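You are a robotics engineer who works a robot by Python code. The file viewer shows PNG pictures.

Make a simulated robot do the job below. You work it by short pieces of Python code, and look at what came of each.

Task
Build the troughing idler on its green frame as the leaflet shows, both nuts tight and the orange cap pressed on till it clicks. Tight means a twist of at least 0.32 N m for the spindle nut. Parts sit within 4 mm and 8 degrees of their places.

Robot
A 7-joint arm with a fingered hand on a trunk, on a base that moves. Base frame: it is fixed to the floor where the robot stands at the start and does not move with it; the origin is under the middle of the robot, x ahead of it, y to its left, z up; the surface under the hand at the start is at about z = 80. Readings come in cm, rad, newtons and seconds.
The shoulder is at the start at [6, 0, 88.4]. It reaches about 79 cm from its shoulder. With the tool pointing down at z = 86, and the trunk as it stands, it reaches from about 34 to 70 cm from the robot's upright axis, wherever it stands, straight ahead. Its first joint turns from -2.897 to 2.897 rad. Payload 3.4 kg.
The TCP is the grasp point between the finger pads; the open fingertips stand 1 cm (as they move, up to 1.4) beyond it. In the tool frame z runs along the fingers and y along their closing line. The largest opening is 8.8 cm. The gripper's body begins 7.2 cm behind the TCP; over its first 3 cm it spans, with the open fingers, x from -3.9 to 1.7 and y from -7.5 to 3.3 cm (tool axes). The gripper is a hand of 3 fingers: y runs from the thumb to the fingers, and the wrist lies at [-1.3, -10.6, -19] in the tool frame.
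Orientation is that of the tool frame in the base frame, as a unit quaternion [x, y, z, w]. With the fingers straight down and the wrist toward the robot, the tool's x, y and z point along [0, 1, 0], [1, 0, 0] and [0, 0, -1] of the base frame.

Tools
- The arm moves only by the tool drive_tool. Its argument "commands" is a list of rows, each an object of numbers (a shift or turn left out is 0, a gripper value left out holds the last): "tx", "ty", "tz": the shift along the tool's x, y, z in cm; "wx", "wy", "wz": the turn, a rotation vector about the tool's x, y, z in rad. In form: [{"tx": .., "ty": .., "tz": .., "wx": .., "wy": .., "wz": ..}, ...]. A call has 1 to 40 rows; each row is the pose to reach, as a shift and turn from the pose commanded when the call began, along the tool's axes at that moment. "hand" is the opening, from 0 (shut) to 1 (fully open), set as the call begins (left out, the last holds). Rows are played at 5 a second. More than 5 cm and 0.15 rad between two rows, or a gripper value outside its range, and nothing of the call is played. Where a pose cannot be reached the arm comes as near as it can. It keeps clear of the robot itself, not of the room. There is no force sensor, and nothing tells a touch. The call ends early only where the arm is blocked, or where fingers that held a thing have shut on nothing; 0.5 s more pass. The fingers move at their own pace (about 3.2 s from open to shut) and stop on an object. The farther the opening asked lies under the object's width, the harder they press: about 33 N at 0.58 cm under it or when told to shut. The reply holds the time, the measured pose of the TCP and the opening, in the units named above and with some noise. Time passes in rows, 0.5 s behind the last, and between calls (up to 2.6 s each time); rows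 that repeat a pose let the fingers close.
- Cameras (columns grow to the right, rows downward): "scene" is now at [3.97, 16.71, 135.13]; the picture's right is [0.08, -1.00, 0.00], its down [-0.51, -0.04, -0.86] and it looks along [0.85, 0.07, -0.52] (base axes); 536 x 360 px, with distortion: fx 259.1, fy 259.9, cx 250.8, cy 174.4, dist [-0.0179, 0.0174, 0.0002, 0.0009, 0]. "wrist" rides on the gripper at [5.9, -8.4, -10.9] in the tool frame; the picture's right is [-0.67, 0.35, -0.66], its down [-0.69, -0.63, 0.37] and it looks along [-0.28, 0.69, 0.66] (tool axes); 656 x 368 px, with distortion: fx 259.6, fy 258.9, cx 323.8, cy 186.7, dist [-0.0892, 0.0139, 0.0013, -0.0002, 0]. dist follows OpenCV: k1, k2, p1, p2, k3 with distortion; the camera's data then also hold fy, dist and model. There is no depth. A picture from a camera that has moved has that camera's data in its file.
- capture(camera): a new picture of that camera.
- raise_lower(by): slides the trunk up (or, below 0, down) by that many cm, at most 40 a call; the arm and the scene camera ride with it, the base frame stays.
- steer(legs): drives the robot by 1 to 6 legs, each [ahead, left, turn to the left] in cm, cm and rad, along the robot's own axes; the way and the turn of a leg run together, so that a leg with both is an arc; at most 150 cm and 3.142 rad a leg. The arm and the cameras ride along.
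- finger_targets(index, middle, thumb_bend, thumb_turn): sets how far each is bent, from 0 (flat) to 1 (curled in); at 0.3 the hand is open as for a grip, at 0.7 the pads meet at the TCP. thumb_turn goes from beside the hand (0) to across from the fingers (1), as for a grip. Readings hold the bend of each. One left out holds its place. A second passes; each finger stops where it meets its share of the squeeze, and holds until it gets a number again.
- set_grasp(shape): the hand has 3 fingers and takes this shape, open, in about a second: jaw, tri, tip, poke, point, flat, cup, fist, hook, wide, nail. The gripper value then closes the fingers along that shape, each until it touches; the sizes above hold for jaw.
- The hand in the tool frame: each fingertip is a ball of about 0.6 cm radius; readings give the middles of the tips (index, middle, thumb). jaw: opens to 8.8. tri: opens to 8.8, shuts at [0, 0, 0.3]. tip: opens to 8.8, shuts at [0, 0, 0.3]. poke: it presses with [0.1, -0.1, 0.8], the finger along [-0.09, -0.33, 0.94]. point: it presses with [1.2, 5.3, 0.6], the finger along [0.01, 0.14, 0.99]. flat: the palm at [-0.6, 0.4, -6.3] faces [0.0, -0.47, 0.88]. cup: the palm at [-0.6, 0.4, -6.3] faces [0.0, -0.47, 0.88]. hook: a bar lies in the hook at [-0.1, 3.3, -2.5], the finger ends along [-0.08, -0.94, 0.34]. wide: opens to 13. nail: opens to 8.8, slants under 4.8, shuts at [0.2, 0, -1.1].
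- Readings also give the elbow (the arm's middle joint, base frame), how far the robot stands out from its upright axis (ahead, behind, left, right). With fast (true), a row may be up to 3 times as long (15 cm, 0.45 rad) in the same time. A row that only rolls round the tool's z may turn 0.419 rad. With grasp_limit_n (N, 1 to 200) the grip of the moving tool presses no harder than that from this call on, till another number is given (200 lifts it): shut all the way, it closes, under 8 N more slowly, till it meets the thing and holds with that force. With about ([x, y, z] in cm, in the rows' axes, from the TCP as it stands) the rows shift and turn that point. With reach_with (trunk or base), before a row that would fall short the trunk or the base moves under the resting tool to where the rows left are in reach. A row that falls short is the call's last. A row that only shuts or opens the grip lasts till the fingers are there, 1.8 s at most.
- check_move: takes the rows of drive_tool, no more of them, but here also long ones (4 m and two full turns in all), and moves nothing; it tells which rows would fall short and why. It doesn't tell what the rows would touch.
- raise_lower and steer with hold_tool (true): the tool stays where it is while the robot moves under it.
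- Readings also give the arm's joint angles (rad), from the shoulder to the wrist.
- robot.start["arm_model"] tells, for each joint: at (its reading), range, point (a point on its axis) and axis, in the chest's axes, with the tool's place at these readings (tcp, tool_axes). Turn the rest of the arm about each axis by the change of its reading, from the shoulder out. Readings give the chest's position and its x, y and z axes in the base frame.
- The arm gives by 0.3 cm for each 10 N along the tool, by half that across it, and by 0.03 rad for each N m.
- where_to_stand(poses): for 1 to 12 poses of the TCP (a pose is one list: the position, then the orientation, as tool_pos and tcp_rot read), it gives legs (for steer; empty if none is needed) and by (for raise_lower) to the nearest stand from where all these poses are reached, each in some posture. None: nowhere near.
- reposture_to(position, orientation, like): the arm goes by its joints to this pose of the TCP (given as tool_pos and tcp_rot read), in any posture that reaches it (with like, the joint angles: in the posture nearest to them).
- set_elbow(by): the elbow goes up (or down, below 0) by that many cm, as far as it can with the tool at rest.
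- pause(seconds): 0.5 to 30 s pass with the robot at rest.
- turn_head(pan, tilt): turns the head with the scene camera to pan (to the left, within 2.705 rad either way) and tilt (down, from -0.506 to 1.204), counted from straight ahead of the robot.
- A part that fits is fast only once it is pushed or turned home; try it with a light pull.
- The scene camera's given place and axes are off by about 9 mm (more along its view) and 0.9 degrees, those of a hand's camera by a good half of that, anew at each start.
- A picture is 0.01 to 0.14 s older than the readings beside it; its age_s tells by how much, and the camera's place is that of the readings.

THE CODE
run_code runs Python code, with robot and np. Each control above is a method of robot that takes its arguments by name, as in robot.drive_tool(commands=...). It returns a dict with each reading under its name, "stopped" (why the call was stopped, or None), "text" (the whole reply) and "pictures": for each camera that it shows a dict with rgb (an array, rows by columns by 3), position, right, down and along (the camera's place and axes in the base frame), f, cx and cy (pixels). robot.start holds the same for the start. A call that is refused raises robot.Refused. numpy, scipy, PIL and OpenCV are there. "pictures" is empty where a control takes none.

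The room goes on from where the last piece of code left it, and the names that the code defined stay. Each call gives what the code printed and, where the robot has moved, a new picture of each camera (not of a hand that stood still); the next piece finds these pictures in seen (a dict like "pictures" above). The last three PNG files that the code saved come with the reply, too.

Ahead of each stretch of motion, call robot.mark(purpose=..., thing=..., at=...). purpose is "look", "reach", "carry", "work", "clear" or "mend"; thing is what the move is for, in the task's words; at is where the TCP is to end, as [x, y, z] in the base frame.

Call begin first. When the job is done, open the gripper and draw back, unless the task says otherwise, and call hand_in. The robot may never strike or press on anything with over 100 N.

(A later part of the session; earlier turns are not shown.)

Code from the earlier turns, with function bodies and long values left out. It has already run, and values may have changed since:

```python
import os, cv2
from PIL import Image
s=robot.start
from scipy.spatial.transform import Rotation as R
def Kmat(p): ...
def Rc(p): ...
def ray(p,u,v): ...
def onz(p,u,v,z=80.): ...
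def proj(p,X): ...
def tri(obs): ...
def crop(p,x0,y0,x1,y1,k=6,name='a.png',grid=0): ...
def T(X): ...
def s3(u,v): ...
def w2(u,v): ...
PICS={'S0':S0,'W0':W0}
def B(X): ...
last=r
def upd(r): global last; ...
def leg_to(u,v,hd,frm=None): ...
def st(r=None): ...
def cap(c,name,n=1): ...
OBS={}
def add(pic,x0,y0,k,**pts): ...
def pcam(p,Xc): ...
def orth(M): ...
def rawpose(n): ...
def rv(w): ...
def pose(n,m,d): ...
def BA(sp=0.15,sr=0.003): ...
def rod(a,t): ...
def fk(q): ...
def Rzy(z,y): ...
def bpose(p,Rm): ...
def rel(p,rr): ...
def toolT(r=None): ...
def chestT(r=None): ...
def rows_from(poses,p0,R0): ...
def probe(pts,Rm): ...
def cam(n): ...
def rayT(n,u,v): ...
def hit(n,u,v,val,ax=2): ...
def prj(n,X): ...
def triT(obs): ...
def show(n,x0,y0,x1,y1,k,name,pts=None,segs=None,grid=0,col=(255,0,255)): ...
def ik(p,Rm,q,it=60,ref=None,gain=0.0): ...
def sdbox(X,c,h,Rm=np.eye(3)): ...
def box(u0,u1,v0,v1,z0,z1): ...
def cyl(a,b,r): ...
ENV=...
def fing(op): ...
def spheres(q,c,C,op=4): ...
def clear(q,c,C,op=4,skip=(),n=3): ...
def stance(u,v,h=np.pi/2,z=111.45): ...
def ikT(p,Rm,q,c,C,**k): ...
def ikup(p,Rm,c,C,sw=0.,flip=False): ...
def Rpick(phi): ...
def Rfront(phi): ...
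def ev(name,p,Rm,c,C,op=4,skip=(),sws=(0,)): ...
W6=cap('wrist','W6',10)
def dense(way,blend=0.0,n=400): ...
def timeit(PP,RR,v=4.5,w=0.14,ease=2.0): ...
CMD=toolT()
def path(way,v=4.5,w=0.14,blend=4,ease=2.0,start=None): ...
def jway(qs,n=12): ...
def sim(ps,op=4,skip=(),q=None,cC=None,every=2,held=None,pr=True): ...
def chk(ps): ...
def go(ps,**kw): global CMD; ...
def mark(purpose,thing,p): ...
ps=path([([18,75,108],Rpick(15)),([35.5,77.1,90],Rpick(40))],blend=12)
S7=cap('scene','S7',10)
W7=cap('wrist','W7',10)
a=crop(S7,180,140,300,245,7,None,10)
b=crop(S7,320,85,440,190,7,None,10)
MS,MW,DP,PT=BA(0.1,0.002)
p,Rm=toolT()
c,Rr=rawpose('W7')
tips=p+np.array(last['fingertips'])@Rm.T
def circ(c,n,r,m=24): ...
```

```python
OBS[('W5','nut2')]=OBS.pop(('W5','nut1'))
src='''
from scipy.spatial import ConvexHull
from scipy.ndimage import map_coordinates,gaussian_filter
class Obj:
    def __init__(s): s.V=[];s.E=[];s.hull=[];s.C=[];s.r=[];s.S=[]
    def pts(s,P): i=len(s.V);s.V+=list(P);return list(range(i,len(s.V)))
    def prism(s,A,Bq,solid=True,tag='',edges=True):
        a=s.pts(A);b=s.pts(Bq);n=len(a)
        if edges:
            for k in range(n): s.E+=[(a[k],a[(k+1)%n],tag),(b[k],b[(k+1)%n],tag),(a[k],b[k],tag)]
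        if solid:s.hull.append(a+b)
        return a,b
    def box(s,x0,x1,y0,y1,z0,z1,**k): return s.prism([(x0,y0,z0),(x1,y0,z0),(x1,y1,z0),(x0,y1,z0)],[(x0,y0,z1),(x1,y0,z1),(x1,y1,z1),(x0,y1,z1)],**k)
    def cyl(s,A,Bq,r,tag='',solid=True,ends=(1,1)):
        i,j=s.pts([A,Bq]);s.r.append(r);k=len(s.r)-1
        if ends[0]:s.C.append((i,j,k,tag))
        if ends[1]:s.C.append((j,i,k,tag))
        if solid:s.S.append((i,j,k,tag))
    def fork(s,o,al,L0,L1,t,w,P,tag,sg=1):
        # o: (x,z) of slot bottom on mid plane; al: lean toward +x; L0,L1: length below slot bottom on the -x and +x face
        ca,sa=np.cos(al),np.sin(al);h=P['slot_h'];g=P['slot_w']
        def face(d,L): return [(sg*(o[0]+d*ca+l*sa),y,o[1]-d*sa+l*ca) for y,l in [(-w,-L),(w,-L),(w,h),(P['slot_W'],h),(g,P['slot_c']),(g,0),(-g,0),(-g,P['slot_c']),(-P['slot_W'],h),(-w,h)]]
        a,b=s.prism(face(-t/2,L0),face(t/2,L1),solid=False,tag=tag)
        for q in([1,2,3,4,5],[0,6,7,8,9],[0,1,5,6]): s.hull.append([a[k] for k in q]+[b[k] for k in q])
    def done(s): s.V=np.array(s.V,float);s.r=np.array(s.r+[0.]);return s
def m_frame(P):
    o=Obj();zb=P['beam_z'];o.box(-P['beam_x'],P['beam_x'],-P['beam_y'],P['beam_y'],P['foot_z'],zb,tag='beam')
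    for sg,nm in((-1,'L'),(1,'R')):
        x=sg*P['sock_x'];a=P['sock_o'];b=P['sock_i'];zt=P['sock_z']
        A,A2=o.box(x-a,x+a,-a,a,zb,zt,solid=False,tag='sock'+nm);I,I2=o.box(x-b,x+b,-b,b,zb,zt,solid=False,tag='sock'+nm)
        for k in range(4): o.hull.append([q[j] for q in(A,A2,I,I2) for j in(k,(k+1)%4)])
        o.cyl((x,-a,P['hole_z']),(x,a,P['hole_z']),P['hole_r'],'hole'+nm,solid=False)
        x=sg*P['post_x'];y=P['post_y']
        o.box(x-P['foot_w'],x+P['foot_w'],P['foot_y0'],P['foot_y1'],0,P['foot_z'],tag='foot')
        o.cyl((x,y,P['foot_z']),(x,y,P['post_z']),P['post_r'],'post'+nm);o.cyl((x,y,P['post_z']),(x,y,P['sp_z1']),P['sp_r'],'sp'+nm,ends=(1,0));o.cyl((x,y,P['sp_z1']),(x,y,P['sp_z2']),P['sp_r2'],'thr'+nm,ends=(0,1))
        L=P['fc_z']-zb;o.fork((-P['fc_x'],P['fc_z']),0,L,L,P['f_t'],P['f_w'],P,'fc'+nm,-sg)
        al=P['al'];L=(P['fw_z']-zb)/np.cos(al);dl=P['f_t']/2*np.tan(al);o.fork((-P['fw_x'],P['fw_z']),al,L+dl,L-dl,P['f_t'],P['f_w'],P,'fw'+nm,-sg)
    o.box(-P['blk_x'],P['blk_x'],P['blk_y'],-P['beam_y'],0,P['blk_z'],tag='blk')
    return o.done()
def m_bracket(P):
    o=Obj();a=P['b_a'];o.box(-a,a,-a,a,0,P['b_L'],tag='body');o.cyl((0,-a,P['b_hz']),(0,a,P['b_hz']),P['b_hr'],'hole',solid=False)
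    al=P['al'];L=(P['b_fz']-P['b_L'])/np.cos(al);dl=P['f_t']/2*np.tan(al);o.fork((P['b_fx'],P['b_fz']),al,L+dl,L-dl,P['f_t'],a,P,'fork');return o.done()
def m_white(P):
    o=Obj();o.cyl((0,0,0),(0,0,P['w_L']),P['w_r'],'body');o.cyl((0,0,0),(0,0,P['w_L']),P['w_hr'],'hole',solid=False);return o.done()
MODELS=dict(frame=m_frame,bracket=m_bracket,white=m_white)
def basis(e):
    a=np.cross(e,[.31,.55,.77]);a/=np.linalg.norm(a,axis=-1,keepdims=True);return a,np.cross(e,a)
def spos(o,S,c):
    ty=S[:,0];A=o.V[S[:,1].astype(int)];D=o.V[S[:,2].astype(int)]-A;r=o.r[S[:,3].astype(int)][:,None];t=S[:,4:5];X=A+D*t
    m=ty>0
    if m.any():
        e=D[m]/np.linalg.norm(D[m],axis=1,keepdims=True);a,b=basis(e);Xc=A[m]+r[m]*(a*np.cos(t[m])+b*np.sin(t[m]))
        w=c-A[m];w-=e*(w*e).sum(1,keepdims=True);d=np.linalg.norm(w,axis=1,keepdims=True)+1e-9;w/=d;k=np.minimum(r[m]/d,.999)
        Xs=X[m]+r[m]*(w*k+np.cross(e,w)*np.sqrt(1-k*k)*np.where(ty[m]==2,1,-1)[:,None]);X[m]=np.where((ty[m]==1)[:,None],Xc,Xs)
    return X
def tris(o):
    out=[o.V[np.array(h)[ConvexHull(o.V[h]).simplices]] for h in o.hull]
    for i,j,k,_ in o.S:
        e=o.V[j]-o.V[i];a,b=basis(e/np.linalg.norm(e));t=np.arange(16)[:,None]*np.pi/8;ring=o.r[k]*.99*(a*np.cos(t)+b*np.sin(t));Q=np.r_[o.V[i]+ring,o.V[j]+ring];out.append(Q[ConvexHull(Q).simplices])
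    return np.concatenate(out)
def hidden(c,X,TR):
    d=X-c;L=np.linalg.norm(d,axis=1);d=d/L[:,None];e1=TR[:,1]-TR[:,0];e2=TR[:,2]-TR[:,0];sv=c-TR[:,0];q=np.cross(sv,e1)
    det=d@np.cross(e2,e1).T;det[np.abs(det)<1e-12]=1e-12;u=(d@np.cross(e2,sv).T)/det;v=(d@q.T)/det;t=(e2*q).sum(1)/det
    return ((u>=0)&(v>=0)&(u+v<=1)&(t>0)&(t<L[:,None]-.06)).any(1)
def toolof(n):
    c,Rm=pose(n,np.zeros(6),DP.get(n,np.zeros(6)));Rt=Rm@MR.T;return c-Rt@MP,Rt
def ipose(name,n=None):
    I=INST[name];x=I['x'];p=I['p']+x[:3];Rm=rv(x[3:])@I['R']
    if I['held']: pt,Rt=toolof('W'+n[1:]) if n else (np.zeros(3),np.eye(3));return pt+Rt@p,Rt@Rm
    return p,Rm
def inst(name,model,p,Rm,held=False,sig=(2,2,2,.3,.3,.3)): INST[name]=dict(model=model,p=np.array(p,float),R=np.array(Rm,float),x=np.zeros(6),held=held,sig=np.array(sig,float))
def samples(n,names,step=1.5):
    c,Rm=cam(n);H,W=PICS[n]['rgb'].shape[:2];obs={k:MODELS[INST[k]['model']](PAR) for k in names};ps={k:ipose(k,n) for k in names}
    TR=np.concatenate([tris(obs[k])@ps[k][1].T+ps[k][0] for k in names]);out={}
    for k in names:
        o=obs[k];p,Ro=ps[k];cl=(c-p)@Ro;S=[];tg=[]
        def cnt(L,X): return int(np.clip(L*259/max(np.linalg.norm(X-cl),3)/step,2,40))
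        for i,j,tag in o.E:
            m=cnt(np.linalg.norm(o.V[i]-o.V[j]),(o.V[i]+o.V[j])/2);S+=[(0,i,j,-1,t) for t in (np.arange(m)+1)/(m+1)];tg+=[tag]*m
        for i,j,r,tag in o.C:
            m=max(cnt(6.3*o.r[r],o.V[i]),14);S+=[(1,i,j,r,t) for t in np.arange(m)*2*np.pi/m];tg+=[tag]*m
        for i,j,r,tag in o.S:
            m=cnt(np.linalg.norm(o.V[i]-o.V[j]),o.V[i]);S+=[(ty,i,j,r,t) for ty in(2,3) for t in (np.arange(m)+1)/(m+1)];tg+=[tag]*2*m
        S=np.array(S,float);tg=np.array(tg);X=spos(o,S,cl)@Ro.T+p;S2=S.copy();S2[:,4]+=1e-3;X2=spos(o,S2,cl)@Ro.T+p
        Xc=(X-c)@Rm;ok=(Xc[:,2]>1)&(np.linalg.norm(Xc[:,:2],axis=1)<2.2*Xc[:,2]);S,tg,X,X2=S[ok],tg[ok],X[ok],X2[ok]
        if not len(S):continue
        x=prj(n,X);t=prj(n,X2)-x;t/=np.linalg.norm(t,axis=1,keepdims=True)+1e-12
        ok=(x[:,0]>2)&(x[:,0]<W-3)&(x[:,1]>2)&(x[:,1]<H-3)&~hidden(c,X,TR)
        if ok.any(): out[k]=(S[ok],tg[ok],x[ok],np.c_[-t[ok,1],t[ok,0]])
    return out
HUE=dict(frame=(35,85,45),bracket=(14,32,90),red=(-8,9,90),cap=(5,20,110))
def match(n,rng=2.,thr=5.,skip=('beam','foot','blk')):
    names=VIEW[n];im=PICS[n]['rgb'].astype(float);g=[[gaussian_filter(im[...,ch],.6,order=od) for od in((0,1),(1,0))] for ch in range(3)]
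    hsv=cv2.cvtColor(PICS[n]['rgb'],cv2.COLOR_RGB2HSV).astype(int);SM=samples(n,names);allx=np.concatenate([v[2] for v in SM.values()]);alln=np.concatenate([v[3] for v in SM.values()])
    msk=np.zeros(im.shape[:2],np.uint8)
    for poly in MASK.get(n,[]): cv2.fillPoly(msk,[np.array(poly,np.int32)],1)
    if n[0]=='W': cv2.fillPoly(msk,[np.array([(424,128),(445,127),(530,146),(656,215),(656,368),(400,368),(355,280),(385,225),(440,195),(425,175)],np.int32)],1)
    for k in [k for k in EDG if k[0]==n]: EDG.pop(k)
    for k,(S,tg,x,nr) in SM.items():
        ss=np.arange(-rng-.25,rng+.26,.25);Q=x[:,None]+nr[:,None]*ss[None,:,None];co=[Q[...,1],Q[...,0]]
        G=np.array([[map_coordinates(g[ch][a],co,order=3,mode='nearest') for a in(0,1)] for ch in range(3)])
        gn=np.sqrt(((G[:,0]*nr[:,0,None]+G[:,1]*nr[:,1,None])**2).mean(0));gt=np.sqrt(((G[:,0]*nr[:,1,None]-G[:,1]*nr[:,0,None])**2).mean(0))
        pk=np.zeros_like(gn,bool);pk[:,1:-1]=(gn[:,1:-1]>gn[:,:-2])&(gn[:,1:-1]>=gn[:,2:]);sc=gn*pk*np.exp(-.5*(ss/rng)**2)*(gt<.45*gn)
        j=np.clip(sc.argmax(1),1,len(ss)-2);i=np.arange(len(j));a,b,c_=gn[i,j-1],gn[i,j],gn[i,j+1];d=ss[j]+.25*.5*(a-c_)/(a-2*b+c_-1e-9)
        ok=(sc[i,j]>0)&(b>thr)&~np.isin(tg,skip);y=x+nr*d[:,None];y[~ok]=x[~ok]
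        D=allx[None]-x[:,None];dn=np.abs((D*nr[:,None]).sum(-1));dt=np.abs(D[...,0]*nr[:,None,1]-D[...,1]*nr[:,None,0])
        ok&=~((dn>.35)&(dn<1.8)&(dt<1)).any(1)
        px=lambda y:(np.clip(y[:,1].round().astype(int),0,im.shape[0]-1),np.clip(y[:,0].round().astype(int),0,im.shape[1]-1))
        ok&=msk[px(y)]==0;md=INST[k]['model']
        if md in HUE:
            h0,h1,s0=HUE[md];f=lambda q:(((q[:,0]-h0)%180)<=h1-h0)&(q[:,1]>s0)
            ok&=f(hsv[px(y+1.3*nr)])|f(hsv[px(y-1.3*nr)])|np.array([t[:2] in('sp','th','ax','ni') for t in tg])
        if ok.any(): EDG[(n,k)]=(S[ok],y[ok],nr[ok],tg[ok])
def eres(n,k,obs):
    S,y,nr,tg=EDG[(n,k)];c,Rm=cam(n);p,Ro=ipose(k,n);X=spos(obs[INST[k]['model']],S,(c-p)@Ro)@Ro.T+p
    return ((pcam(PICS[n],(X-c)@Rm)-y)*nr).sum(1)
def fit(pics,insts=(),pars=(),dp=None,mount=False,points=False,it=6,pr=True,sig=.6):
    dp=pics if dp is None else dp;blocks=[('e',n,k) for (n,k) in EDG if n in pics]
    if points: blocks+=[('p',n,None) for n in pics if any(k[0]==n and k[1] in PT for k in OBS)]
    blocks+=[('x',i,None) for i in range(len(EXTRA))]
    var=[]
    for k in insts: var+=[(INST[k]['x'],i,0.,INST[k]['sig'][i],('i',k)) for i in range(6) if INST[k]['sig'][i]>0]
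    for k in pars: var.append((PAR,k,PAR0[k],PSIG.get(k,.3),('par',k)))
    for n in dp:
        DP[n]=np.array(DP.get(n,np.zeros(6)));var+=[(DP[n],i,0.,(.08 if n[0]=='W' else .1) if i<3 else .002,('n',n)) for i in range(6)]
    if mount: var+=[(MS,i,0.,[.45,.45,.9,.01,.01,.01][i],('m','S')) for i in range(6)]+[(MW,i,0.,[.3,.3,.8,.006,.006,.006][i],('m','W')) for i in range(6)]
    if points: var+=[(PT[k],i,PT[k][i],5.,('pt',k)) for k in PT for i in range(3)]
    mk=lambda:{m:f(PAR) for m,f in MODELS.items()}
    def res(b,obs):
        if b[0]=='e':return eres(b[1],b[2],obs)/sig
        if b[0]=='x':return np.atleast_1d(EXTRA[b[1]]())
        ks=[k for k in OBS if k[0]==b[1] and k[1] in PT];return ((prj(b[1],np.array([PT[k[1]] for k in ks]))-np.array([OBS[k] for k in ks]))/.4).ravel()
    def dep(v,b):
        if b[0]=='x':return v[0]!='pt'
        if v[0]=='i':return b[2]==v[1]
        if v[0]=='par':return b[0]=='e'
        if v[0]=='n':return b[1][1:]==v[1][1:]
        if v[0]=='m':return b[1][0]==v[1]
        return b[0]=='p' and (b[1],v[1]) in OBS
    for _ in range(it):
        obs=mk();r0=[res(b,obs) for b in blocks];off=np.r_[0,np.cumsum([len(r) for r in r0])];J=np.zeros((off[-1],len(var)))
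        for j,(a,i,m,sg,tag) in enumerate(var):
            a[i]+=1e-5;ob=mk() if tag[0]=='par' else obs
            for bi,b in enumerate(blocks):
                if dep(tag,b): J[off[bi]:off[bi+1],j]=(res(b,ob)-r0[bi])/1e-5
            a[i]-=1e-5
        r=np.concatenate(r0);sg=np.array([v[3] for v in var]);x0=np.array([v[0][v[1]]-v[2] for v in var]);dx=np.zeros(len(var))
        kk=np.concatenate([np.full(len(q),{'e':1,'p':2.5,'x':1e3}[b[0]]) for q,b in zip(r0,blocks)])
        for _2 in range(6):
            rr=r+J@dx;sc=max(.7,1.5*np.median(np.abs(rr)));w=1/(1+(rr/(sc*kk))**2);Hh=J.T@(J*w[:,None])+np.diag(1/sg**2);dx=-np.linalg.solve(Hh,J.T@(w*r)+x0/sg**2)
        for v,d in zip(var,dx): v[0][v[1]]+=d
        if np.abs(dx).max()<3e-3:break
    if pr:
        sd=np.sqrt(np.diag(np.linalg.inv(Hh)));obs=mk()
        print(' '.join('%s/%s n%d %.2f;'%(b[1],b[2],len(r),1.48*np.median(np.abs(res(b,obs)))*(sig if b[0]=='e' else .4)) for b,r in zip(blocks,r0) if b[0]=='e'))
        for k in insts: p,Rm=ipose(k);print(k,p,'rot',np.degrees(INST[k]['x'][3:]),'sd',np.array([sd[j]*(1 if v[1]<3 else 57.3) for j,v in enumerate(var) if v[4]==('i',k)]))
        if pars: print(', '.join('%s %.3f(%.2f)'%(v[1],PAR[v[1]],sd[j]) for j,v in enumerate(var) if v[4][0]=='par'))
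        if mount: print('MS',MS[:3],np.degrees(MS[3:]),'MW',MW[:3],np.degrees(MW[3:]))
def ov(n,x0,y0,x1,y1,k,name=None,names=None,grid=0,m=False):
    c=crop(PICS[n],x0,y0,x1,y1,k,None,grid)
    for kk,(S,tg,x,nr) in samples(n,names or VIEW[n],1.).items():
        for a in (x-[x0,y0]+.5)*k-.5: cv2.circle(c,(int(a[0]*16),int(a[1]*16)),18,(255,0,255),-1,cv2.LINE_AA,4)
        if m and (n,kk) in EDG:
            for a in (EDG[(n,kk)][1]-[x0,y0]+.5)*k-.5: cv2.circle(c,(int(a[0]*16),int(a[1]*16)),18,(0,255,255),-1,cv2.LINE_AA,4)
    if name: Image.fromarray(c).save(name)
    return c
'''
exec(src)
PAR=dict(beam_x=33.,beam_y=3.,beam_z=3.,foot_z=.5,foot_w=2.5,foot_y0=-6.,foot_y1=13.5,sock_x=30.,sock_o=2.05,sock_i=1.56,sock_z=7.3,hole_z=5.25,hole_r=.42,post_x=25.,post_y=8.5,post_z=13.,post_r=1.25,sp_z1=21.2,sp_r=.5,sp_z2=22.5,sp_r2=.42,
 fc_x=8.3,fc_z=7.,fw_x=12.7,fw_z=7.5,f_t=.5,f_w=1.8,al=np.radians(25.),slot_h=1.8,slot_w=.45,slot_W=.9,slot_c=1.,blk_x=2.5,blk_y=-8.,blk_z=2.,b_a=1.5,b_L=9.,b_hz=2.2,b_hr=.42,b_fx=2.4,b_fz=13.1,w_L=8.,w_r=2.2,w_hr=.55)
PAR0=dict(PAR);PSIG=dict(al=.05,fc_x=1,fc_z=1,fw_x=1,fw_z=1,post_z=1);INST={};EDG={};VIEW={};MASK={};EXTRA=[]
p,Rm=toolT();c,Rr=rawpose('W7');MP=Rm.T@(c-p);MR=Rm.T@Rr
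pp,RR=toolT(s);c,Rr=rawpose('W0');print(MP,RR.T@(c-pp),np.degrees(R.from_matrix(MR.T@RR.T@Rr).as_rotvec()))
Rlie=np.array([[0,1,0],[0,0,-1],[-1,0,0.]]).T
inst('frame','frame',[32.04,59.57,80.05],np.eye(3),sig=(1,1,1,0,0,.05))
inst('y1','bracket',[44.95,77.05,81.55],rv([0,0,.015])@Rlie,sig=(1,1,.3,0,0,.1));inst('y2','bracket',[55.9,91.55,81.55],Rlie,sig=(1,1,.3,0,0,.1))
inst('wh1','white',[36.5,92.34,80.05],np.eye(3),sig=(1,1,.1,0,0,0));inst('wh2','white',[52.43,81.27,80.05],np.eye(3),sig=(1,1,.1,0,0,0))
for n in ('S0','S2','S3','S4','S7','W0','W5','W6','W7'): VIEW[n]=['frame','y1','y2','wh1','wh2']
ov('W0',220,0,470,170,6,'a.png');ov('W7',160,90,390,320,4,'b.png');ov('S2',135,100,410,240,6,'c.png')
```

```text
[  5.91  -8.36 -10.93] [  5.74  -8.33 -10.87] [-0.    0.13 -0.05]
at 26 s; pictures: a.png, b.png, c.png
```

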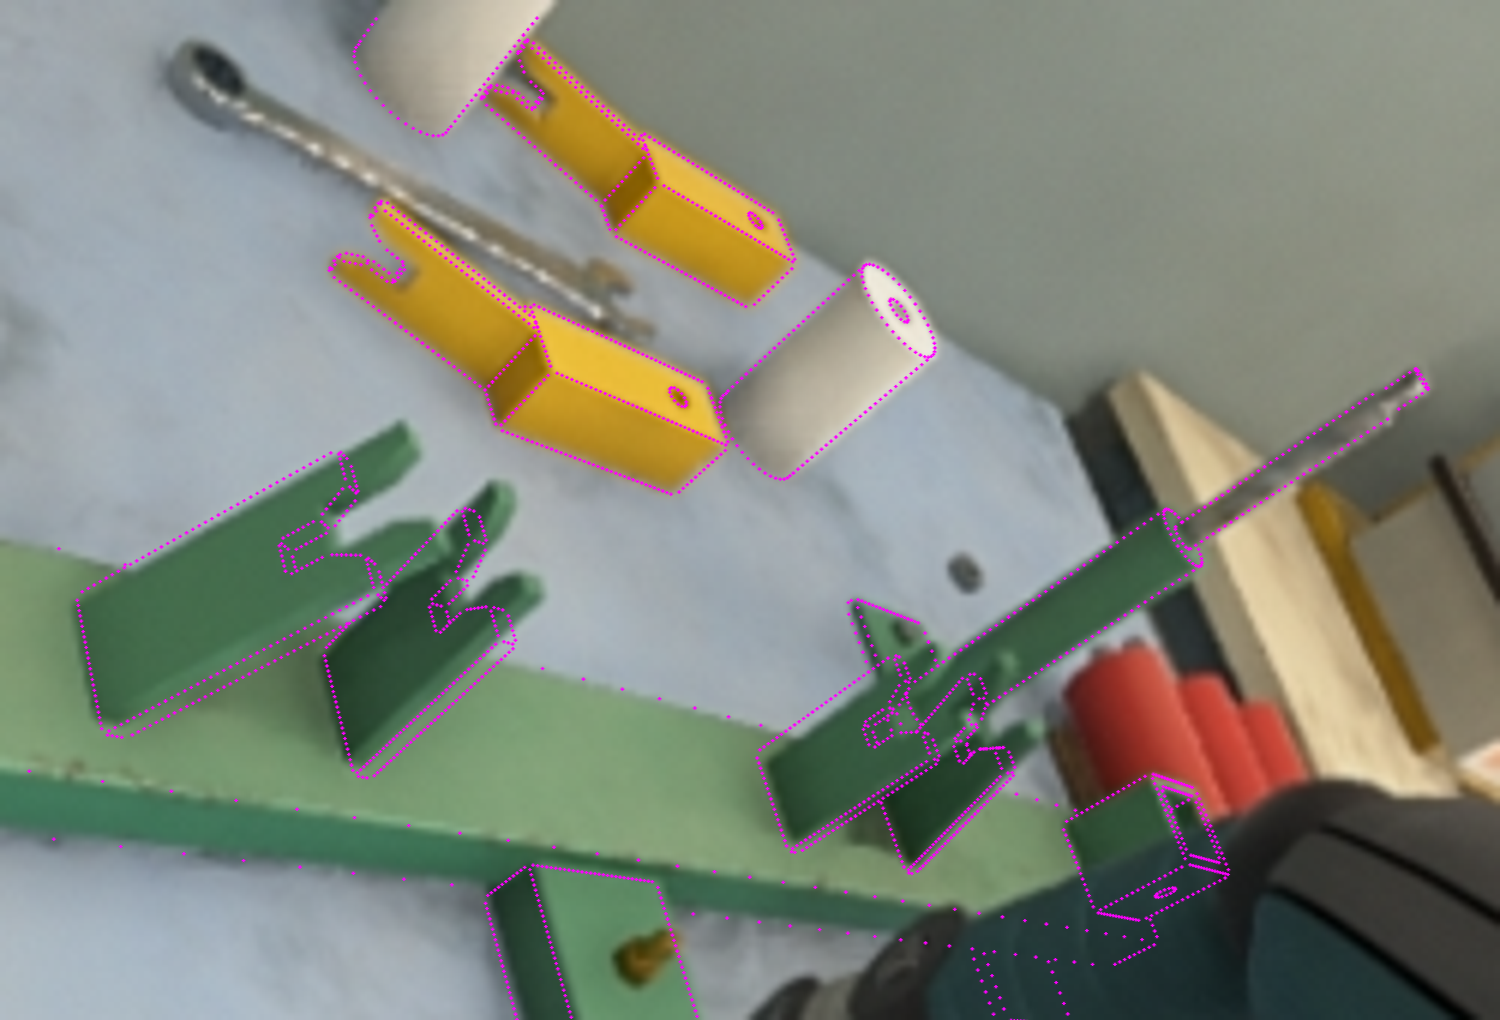

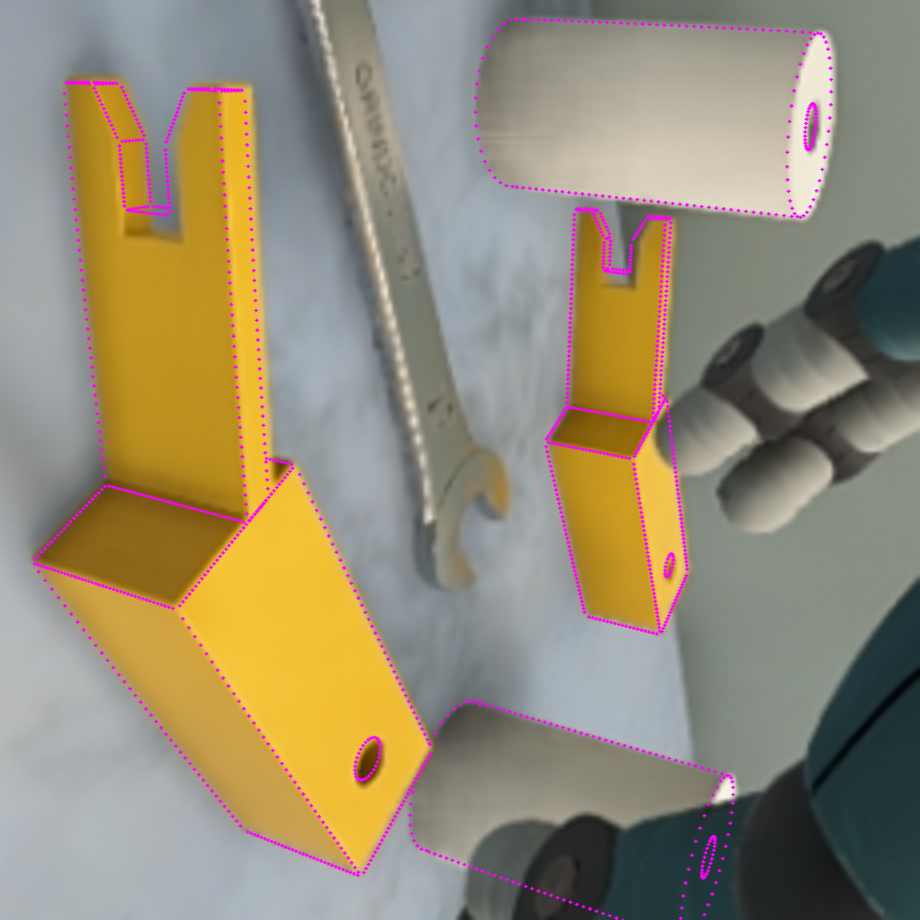

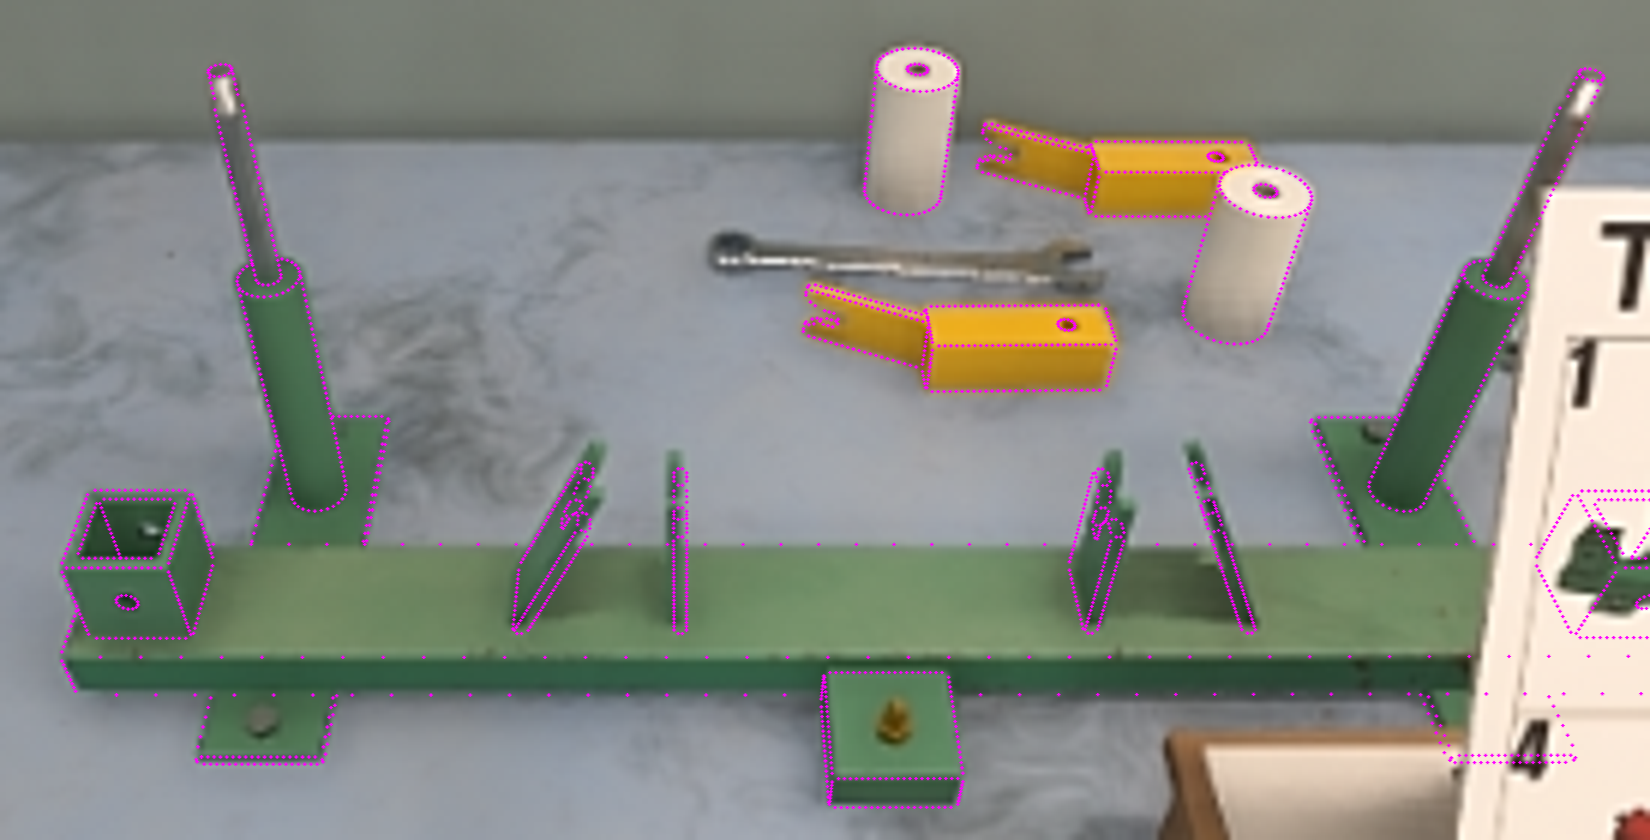

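```python
MP=np.array([5.9,-8.38,-10.9])
PAR.update(f_w=1.5,slot_h=2.2,fc_z=7.8,fc_x=8.5,fw_z=8.1,fw_x=12.35,b_fx=2.28,b_fz=12.8,slot_w=.55,slot_c=1.4,f_t=.55,b_hz=2.15);PAR0.update(PAR)
MASK.update(S0=[[(180,213),(217,176),(236,177),(262,204),(290,225),(460,360),(225,300),(215,258),(150,260),(150,242),(185,238)],[(318,127),(400,90),(420,190),(350,260),(288,212),(316,194),(330,169)]],
 S2=[[(390,130),(536,130),(536,360),(360,360)]],S3=[[(92,133),(436,136),(405,340),(118,340)]],S4=[[(144,235),(373,237),(360,360),(155,360)]],
 S7=[[(255,30),(345,30),(340,180),(362,280),(280,280),(286,190),(280,150),(258,158)],[(409,157),(536,110),(536,220),(390,270)]],
 W0=[[(332,178),(355,161),(380,149),(424,135),(440,200),(340,210)]],W5=[[(332,178),(355,161),(380,149),(424,135),(440,200),(346,210),(345,186),(338,189)],[(257,335),(300,305),(345,285),(400,340),(320,368),(257,368)]],
 W6=[[(257,335),(298,306),(345,285),(400,336),(360,338),(325,368),(257,368)]],W7=[[(322,195),(345,168),(424,135),(440,200),(345,225),(323,208)],[(274,298),(360,280),(400,345),(320,348),(274,328)]])
EXTRA.clear()
EXTRA.append(lambda:np.array([(ipose(k)[0][2]-h()-ipose('frame')[0][2])/.02 for k,h in(('y1',lambda:PAR['b_a']),('y2',lambda:PAR['b_a']),('wh1',lambda:0),('wh2',lambda:0))]))
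TIPS7=np.array(last['fingertips'])
def tipres():
    p,Rm=toolof('W7');return ((prj('W7',p+TIPS7@Rm.T)-(np.array([[442,236],[537,316],[187,900]])/6+[259.5,159.5]))/1.5).ravel()
EXTRA.append(tipres)
allp=list(VIEW);pars=[k for k in PAR if k[:4] not in('foot','blk_') and k not in('beam_x','beam_y')]
import time
for rng in (2.5,1.5,1.2):
    t=time.time()
    for n in allp: match(n,rng)
    fit(allp,list(INST),pars,mount=True,points=True,it=3,pr=rng==1.2);print(time.time()-t)
for n in allp: print(n,DP[n][:3],np.degrees(DP[n][3:]))
print(tipres()*1.5)
ov('W0',40,0,340,170,5,'a.png');ov('W7',160,90,390,320,4,'b.png');
```

```text
4.6134419441223145
4.234307765960693
S0/frame n243 0.13; S0/y2 n50 0.11; S0/wh1 n43 0.26; S0/wh2 n42 0.13; S2/frame n419 0.15; S2/y1 n81 0.09; S2/y2 n51 0.10; S2/wh1 n58 0.13; S2/wh2 n50 0.12; S3/frame n217 0.14; S3/y2 n26 0.18; S3/wh1 n47 0.19; S3/wh2 n14 0.08; S4/frame n212 0.20; S4/y1 n55 0.09; S4/y2 n45 0.11; S4/wh1 n51 0.21; S4/wh2 n43 0.17; S7/frame n296 0.16; W0/frame n685 0.14; W0/y1 n124 0.14; W0/y2 n95 0.14; W0/wh1 n20 0.32; W0/wh2 n67 0.14; W5/frame n271 0.12; W5/y1 n14 0.16; W5/wh1 n30 0.18; W6/frame n255 0.13; W6/y1 n52 0.16; W6/wh2 n27 0.22; W7/y1 n476 0.18; W7/y2 n211 0.14; W7/wh1 n142 0.11; W7/wh2 n52 0.12;
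frame [31.95 59.69 80.01] rot [0.   0.   0.04] sd [0.07 0.07 0.06 0.08]
y1 [44.66 77.16 81.5 ] rot [ 0.  0. -0.] sd [0.09 0.08 0.06 0.12]
y2 [55.68 91.66 81.48] rot [ 0.    0.   -0.03] sd [0.11 0.11 0.06 0.18]
wh1 [36.39 92.36 80.01] rot [0. 0. 0.] sd [0.09 0.09 0.06]
wh2 [52.31 81.32 80.02] rot [0. 0. 0.] sd [0.09 0.09 0.06]
beam_z 3.029(0.03), sock_x 29.943(0.04), sock_o 2.054(0.00), sock_i 1.555(0.01), sock_z 7.187(0.03), hole_z 5.260(0.04), hole_r 0.431(0.02), post_x 24.966(0.03), post_y 8.523(0.02), post_z 12.952(0.04), post_r 1.342(0.01), sp_z1 21.200(0.30), sp_r 0.566(0.01), sp_z2 22.636(0.08), sp_r2 0.318(0.02), fc_x 8.496(0.02), fc_z 7.855(0.04), fw_x 12.316(0.03), fw_z 8.599(0.04), f_t 0.597(0.01), f_w 1.467(0.01), al 0.434(0.00), slot_h 2.240(0.02), slot_w 0.628(0.01), slot_W 0.988(0.02), slot_c 1.438(0.05), b_a 1.481(0.00), b_L 8.920(0.03), b_hz 1.906(0.03), b_hr 0.435(0.01), b_fx 2.282(0.01), b_fz 12.514(0.03), w_L 7.987(0.02), w_r 2.252(0.01), w_hr 0.571(0.05)
MS [-0.12 -0.16  0.76] [ 0.04  0.15 -0.26] MW [-0.24 -0.26  1.77] [-0.29  0.12  0.02]
3.586831569671631
S0 [-0.05 -0.02  0.05] [-0.07 -0.03  0.  ]
S2 [ 0.03 -0.   -0.01] [0.01 0.03 0.  ]
S3 [-0.04  0.06  0.03] [-0.02  0.04 -0.02]
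S4 [-0.02  0.06 -0.06] [ 0.03  0.01 -0.01]
S7 [ 0.02 -0.08 -0.  ] [ 0.   -0.02  0.02]
W0 [-0.02 -0.03 -0.04] [ 0.02 -0.03 -0.06]
W5 [-0.05  0.02  0.  ] [ 0.07  0.06 -0.02]
W6 [ 0.08 -0.06  0.06] [-0.08 -0.14 -0.04]
W7 [0.03 0.06 0.03] [-0.07  0.02  0.02]
[ 0.14  0.38 -0.38 -0.91 -1.03 -0.77]
at 26 s; pictures: a.png, b.png
```

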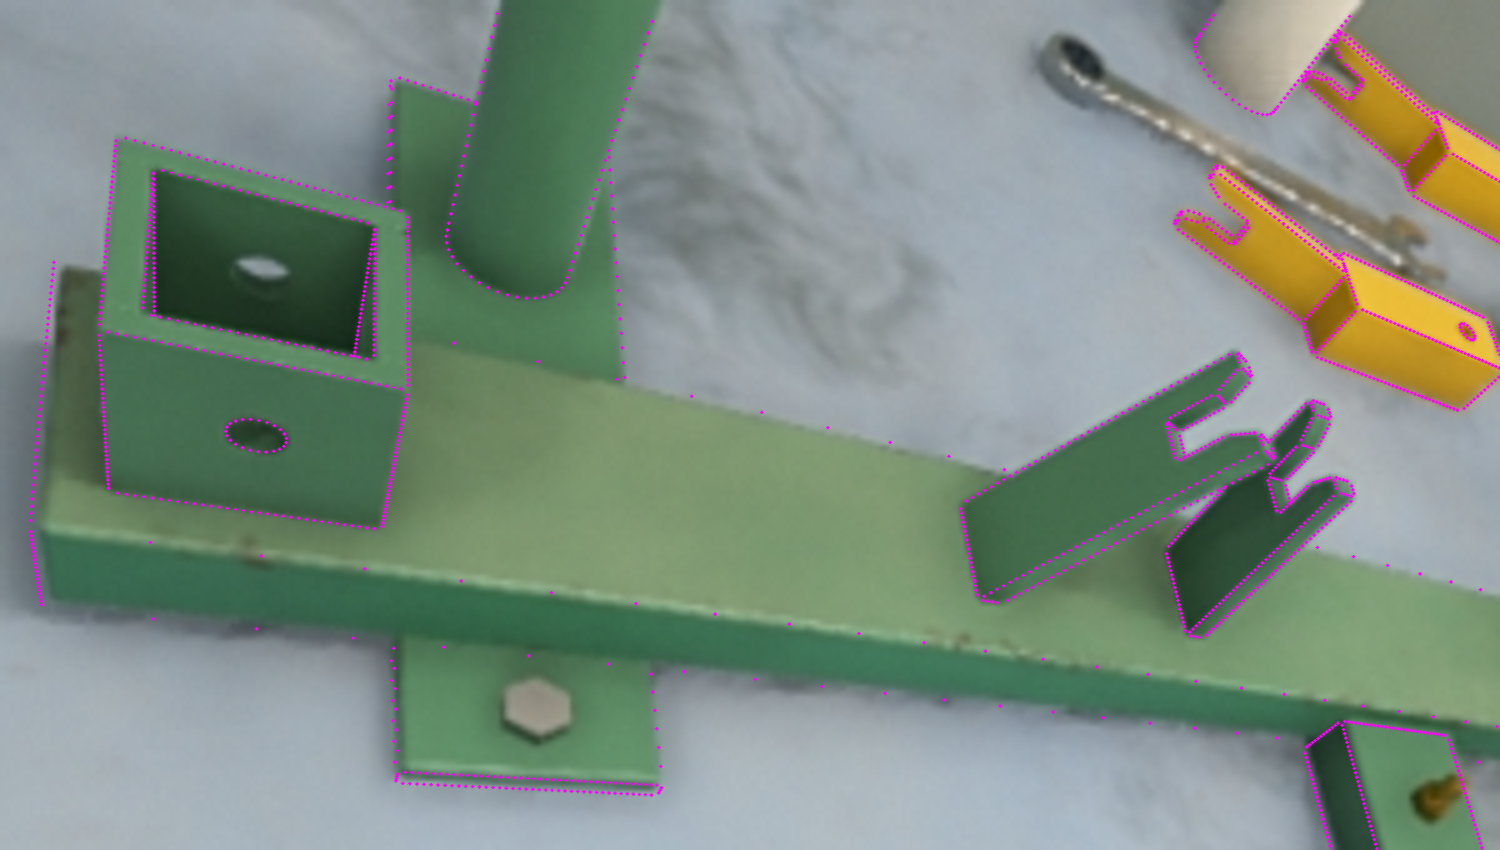

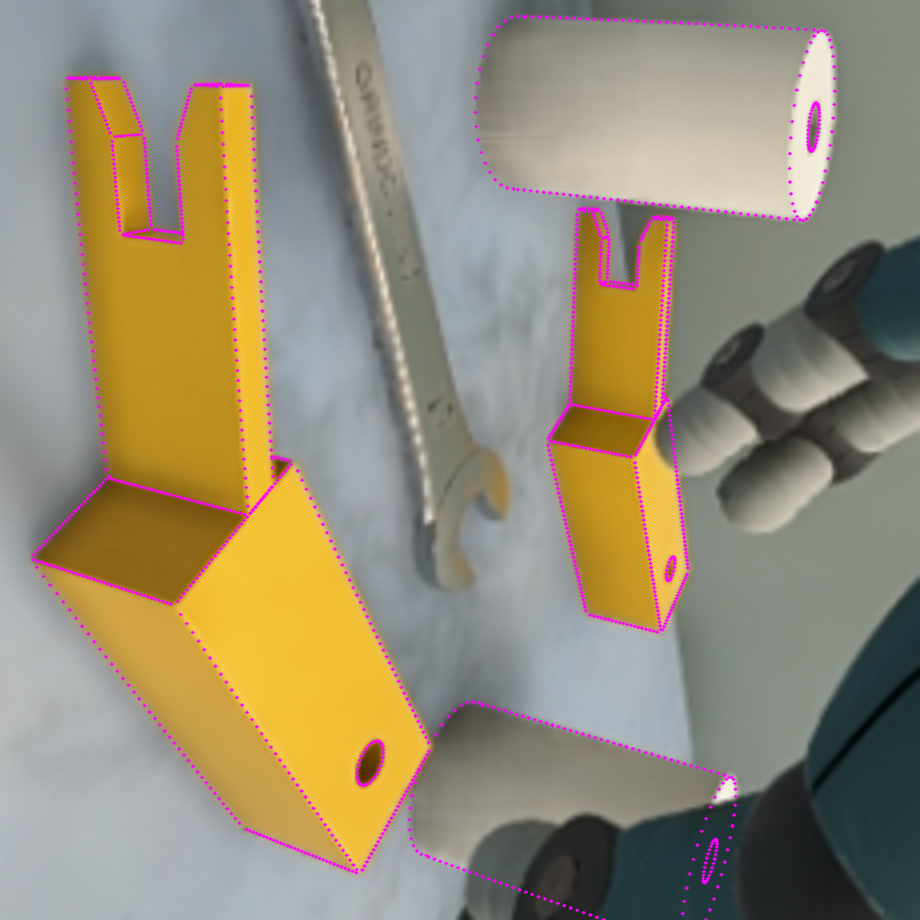

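```python
def sync():
    global CMD; CMD=toolT()
def hold(n): return [CMD]*n
pb,Rb=ipose('y1');g=pb+Rb@[0,0,6.6]+[0,0,.17];Rg=rv([0,0,.015])@Rpick(40);print(g)
CMD=toolof('W7')
ps=path([(g+[-.8,0,2.5],Rg),(g,Rg)],v=2.5,blend=2);sim(ps,5.6,('y1',))
go(ps)
go(hold(1),hand=0.0)
W8=cap('wrist','W8',10)
```

```text
[38.06 77.06 81.67]
0 [35.72 77.03 88.77] [-0.03  0.57 -0.23  2.21 -2.45  0.53  2.02] e0.0 dq0.06 [(5.2, 'forkL', 'cam'), (7.2, 'table', 'tip')] 
2 [37.08 77.06 84.72] [ 0.06  0.72 -0.19  2.15 -2.59  0.61  2.14] e0.0 dq0.08 [(3.1, 'table', 'tip'), (4.3, 'forkL', 'cam')] 
4 [38.06 77.06 81.67] [ 0.11  0.84 -0.16  2.09 -2.66  0.66  2.2 ] e0.0 dq0.04 [(0.1, 'table', 'tip'), (3.9, 'beam', 'cam')] 
!! ["joints allow a turn about the tool's z of: [3.142, -5.934]"]
stop None | tcpT [38.14 77.28 81.81] open 5.63 | robotT [18.21 29.5 ] 1.568 chest z 111.42 | q [0.106, 0.833, -0.168, 2.077, -2.651, 0.641, 2.19] t 27.7
  err [0.08 0.22 0.14] deg [-0.14  0.21 -0.14] elbow [ 21.4   57.1  126.38] tips [[0.41, 3.26, 0.41], [-0.83, 3.35, 0.29], [0.05, -3.42, 0.28]]
!! ["joints allow a turn about the tool's z of: [3.142, -5.934]"]
stop None | tcpT [38.15 77.19 81.81] open 2.02 | robotT [18.21 29.5 ] 1.568 chest z 111.42 | q [0.108, 0.834, -0.168, 2.077, -2.653, 0.641, 2.19] t 30.1
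  err [0.08 0.13 0.14] deg [-0.14  0.21 -0.14] elbow [ 21.4   57.1  126.38] tips [[0.37, 1.73, 0.4], [-0.98, 1.75, 0.31], [0.05, -1.75, 0.11]]
at 30 s; pictures: scene, wrist
```

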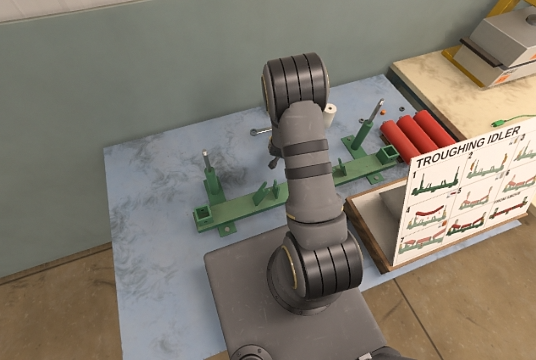

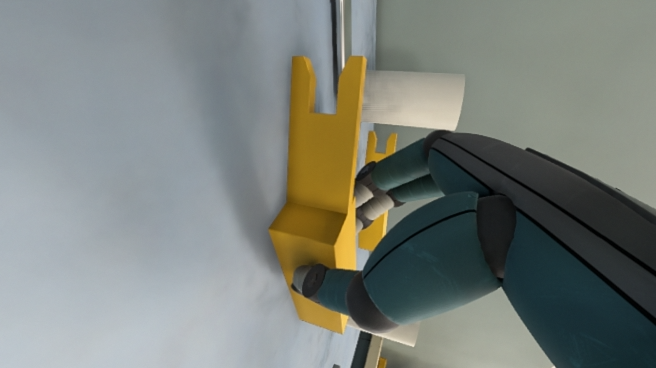

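```python
def grab(new,old,n):
    p,Rm=ipose(old);pt,Rt=toolof(n);inst(new,INST[old]['model'],Rt.T@(p-pt),Rt.T@Rm,True)
def track(ns,insts,rngs=(4,2,1.2),pars=(),**k):
    for rng in rngs:
        for n in ns: match(n,rng)
        fit(ns,insts,pars,pr=rng==rngs[-1],**k)
grab('y1a','y1','W8');VIEW['W8']=['y1a','y2','wh1','wh2']
MASK['W8']=[[(290,262),(365,262),(400,340),(345,320),(290,295)],[(352,165),(424,135),(440,200),(352,235)]]
track(['W8'],['y1a'])
p,Rm=ipose('y1a');print(p+Rm@[0,0,6.6],DP['W8'])
pt,Rt=toolof('W8');tips=pt+np.array(last['fingertips'])@Rt.T
ov('W8',250,40,480,350,3,'a.png');show('W8',260,140,420,345,5,'b.png',pts=tips,segs=[circ(t,t-cam('W8')[0],.6) for t in tips]);print(last['text'])
```

```text
W8/y1a n465 0.27; W8/y2 n60 0.10; W8/wh1 n80 0.10; W8/wh2 n15 0.10;
y1a [-4.85 -0.22  4.34] rot [ 0.84 -0.08  1.04] sd [0.01 0.01 0.01 0.09 0.05 0.08]
[ 0.22 -0.07  0.12] [-0.09 -0.06  0.   -0.    0.    0.  ]
clock: 30.1
tool_pos: [80.0, 31.84, 81.81]
tcp_rot: [0.331, 0.88, -0.121, 0.318]
opening: 2.02
shape: jaw
bend: [0.59, 0.59, 0.58, 1.0]
fingertips: [[0.37, 1.73, 0.4], [-0.98, 1.75, 0.31], [0.05, -1.75, 0.11]]
joint angles: [0.108, 0.834, -0.168, 2.077, -2.653, 0.641, 2.19]
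elbow: [54.11, 28.12, 126.38]
joints allow a turn about the tool's z of: [3.142, -5.934]
trunk travel left (down, up): [-58.7, 0.3]
robot x, y, heading: [33.27, 9.74, 0.835]
stands out: [52.6, 26.2, 27.9, 27.0]
chest position: [33.44, 9.77, 111.42]
chest axes: [[0.6686, 0.7436, 0.0], [-0.7436, 0.6686, -0.0003], [-0.0002, 0.0002, 1.0]]
head pan, tilt: [-0.349, 1.051]
at 30 s; pictures: a.png, b.png
```

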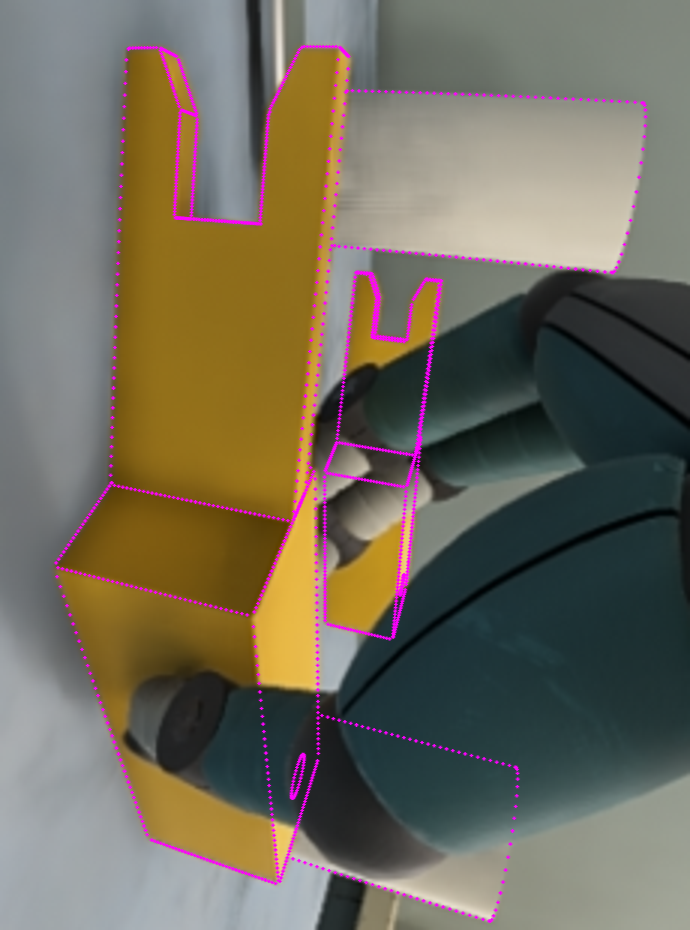

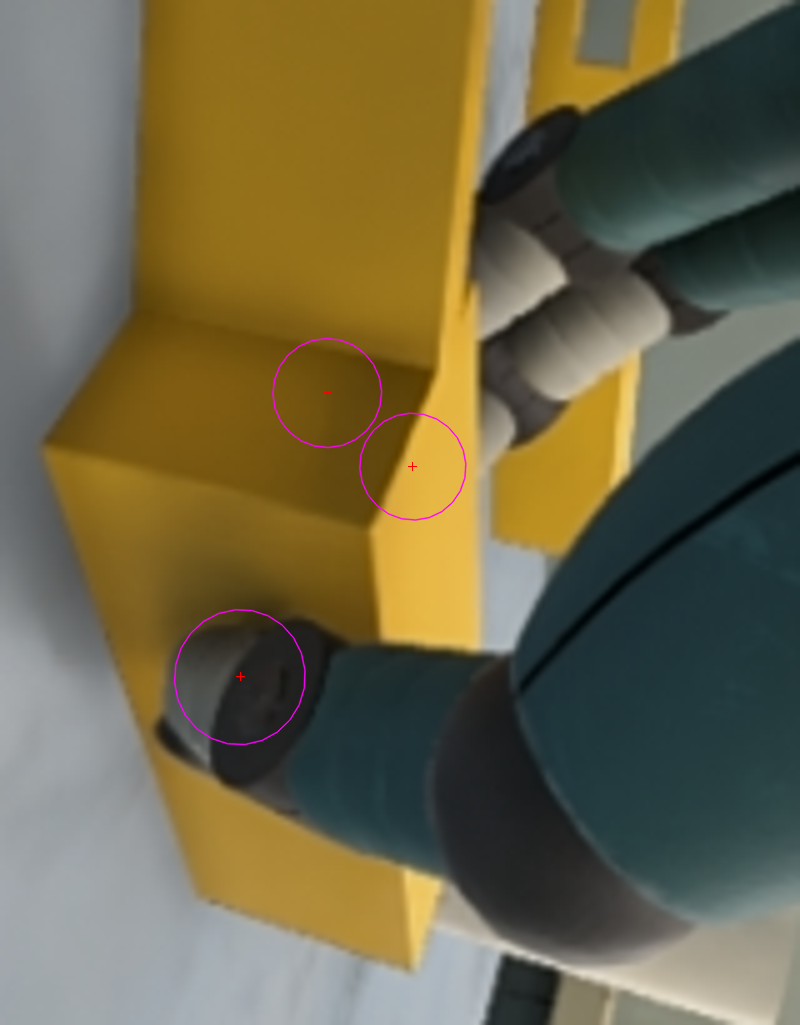

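```python
def setbody(cC=None):
    c,C=cC or chestT()
    ENV['plate']=lambda X:np.where(np.linalg.norm(X-(c+C@[6,0,0]),axis=-1)<1,99,sdbox(X,c+C@[3.2,4.7,-19.4],np.array([13.8,14.1,4]),C))
    ENV['mast']=cyl(c+C@[-6,15.5,-15],c+C@[-6,15.5,50],3)
    ENV['head']=lambda X:np.linalg.norm(X-(c+C@[-4,15.5,46]),axis=-1)-9
    ENV['column']=lambda X:sdbox(X,np.array([*(c+C@[-18,0,0])[:2],60]),np.array([7.5,10,58]),C)
setbody()
ENV['table']=box(-25,89.2,27.3,97.7,70,80)
def toolfor(name,p,Rm):
    ph,Rh=ipose(name);Rt=Rm@Rh.T;return np.array(p,float)-Rt@ph,Rt
def heldsph(name,pts):
    ph,Rh=ipose(name);pts=np.array(pts,float);return np.c_[ph+pts[:,:3]@Rh.T,pts[:,3]]
BRS=[[0,0,1.5,2],[0,0,4,2],[0,0,7.5,2],[1.5,0,11,1.5],[2.8,0,13.5,1.5]]
def F(x,y,z): p,Rm=ipose('frame');return p+Rm@[x,y,z]
RF=ipose('frame')[1]
ENV.pop('y1')
pe,Re=toolfor('y1a',F(-PAR['sock_x'],0,PAR['sock_z']+3.0),RF);print(pe)
def slerp(R0,R1,t): return R0@rv(t*R.from_matrix(R0.T@R1).as_rotvec())
R0=CMD[1];print(np.degrees(R.from_matrix(R0.T@Re).magnitude()))
ps=path([(CMD[0]+[0,0,5],R0),([30,72,100],slerp(R0,Re,.3)),([16,60,101],slerp(R0,Re,.68)),(pe+[2,0,3],Re),(pe,Re)],blend=5)
sim(ps,3,held=heldsph('y1a',BRS));chk(ps)
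```

```text
[ 2.09 59.45 96.71]
119.78051565705756
0 [38.06 77.06 83.83] [ 0.1   0.76 -0.18  2.12 -2.65  0.62  2.17] e0.0 dq0.08 [(2.7, 'table', 'tip'), (4.5, 'forkL', 'cam')] (1.6, 'table')
2 [35.32 75.34 91.21] [ 0.05  0.43 -0.18  2.32 -2.49  0.55  2.19] e0.0 dq0.16 [(6.3, 'forkL', 'cam'), (10.1, 'table', 'tip')] (8.3, 'table')
4 [31.87 73.17 96.89] [-0.03  0.13 -0.17  2.48 -2.21  0.53  2.17] e0.0 dq0.16 [(9.7, 'spL', 'cam'), (11.0, 'column', 'sh')] (10.4, 'forkR')
6 [ 27.82  70.12 100.09] [-0.29 -0.09 -0.27  2.57 -1.79  0.61  2.08] e1.6 dq0.25 [(6.9, 'spL', 'cam'), (11.0, 'column', 'sh')] (11.3, 'forkL')
7 [ 25.47  68.12 100.32] [-1.13 -0.21 -0.96  2.57 -1.64  0.85  2.08] e3.8 dq0.84 [(5.5, 'spL', 'cam'), (11.0, 'column', 'sh')] (8.5, 'forkL')
8 [ 23.11  66.09 100.49] [-1.8  -0.88 -1.36  2.57 -1.82  1.61  2.15] e5.6 dq0.76 [(4.8, 'spL', 'cam'), (8.6, 'leaf', 'upper2')] (6.2, 'forkL')
9 [ 20.74  64.06 100.66] [-2.06 -1.18 -1.38  2.57 -1.88  2.01  2.34] e6.9 dq0.40 [(3.4, 'leaf', 'upper2'), (5.4, 'spL', 'cam')] (5.0, 'forkL')
10 [ 18.38  62.06 100.82] [-2.23 -1.02 -1.41  2.57 -1.67  2.01  2.7 ] e7.5 dq0.35 [(6.4, 'spL', 'fing'), (8.1, 'leaf', 'upper2')] (4.7, 'forkL')
11 [ 16.01  60.61 100.87] [-2.39 -0.73 -1.45  2.57 -1.44  1.86  3.  ] e7.1 dq0.30 [(6.5, 'spL', 'fing'), (8.6, 'postL', 'tip')] (4.5, 'forkL')
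12 [ 13.62  59.92 100.74] [-2.86  0.04 -1.89  2.57 -1.    1.27  3.  ] e5.8 dq0.77 [(6.4, 'spL', 'tip'), (8.3, 'postL', 'tip')] (4.4, 'forkL')
13 [ 11.23  59.78 100.48] [-2.86  0.24 -1.84  2.57 -0.82  1.14  3.  ] e4.4 dq0.19 [(4.4, 'mast', 'elb'), (6.7, 'spL', 'tip')] (5.3, 'forkL')
14 [  8.85  59.67 100.23] [-2.61  0.63 -1.49  2.57 -0.48  0.92  3.  ] e1.7 dq0.39 [(-4.5, 'mast', 'elb'), (5.8, 'column', 'upper')] (5.7, 'spL')
15 [ 6.42 59.56 99.91] [-2.63  0.8  -1.46  2.54 -0.26  0.87  3.  ] e0.0 dq0.21 [(-7.3, 'mast', 'fore0'), (3.2, 'column', 'upper')] (5.4, 'postL')
16 [ 3.32 59.45 98.48] [-2.54  0.98 -1.35  2.41 -0.03  0.9   3.  ] e0.0 dq0.23 [(-5.9, 'mast', 'fore0'), (0.3, 'column', 'upper2')] (3.8, 'sockL')
17 [ 2.09 59.45 96.71] [-2.49  1.04 -1.27  2.35  0.03  0.9   3.  ] e0.0 dq0.08 [(-5.0, 'mast', 'upper2'), (-0.2, 'column', 'upper2')] (2.0, 'sockL')
would fall short: row 7, 8, 9, 10, 11, 12, 13, 14, 15, 16, 17, 18 (row 7: joint 4 at its end (1 is at the shoulder); short by 2.0 cm and 0.087 rad; another posture of the arm reaches the last pose; with reach_with the robot looks for a place from which the rows are in reach)
at 30 s; pictures: scene, wrist
```

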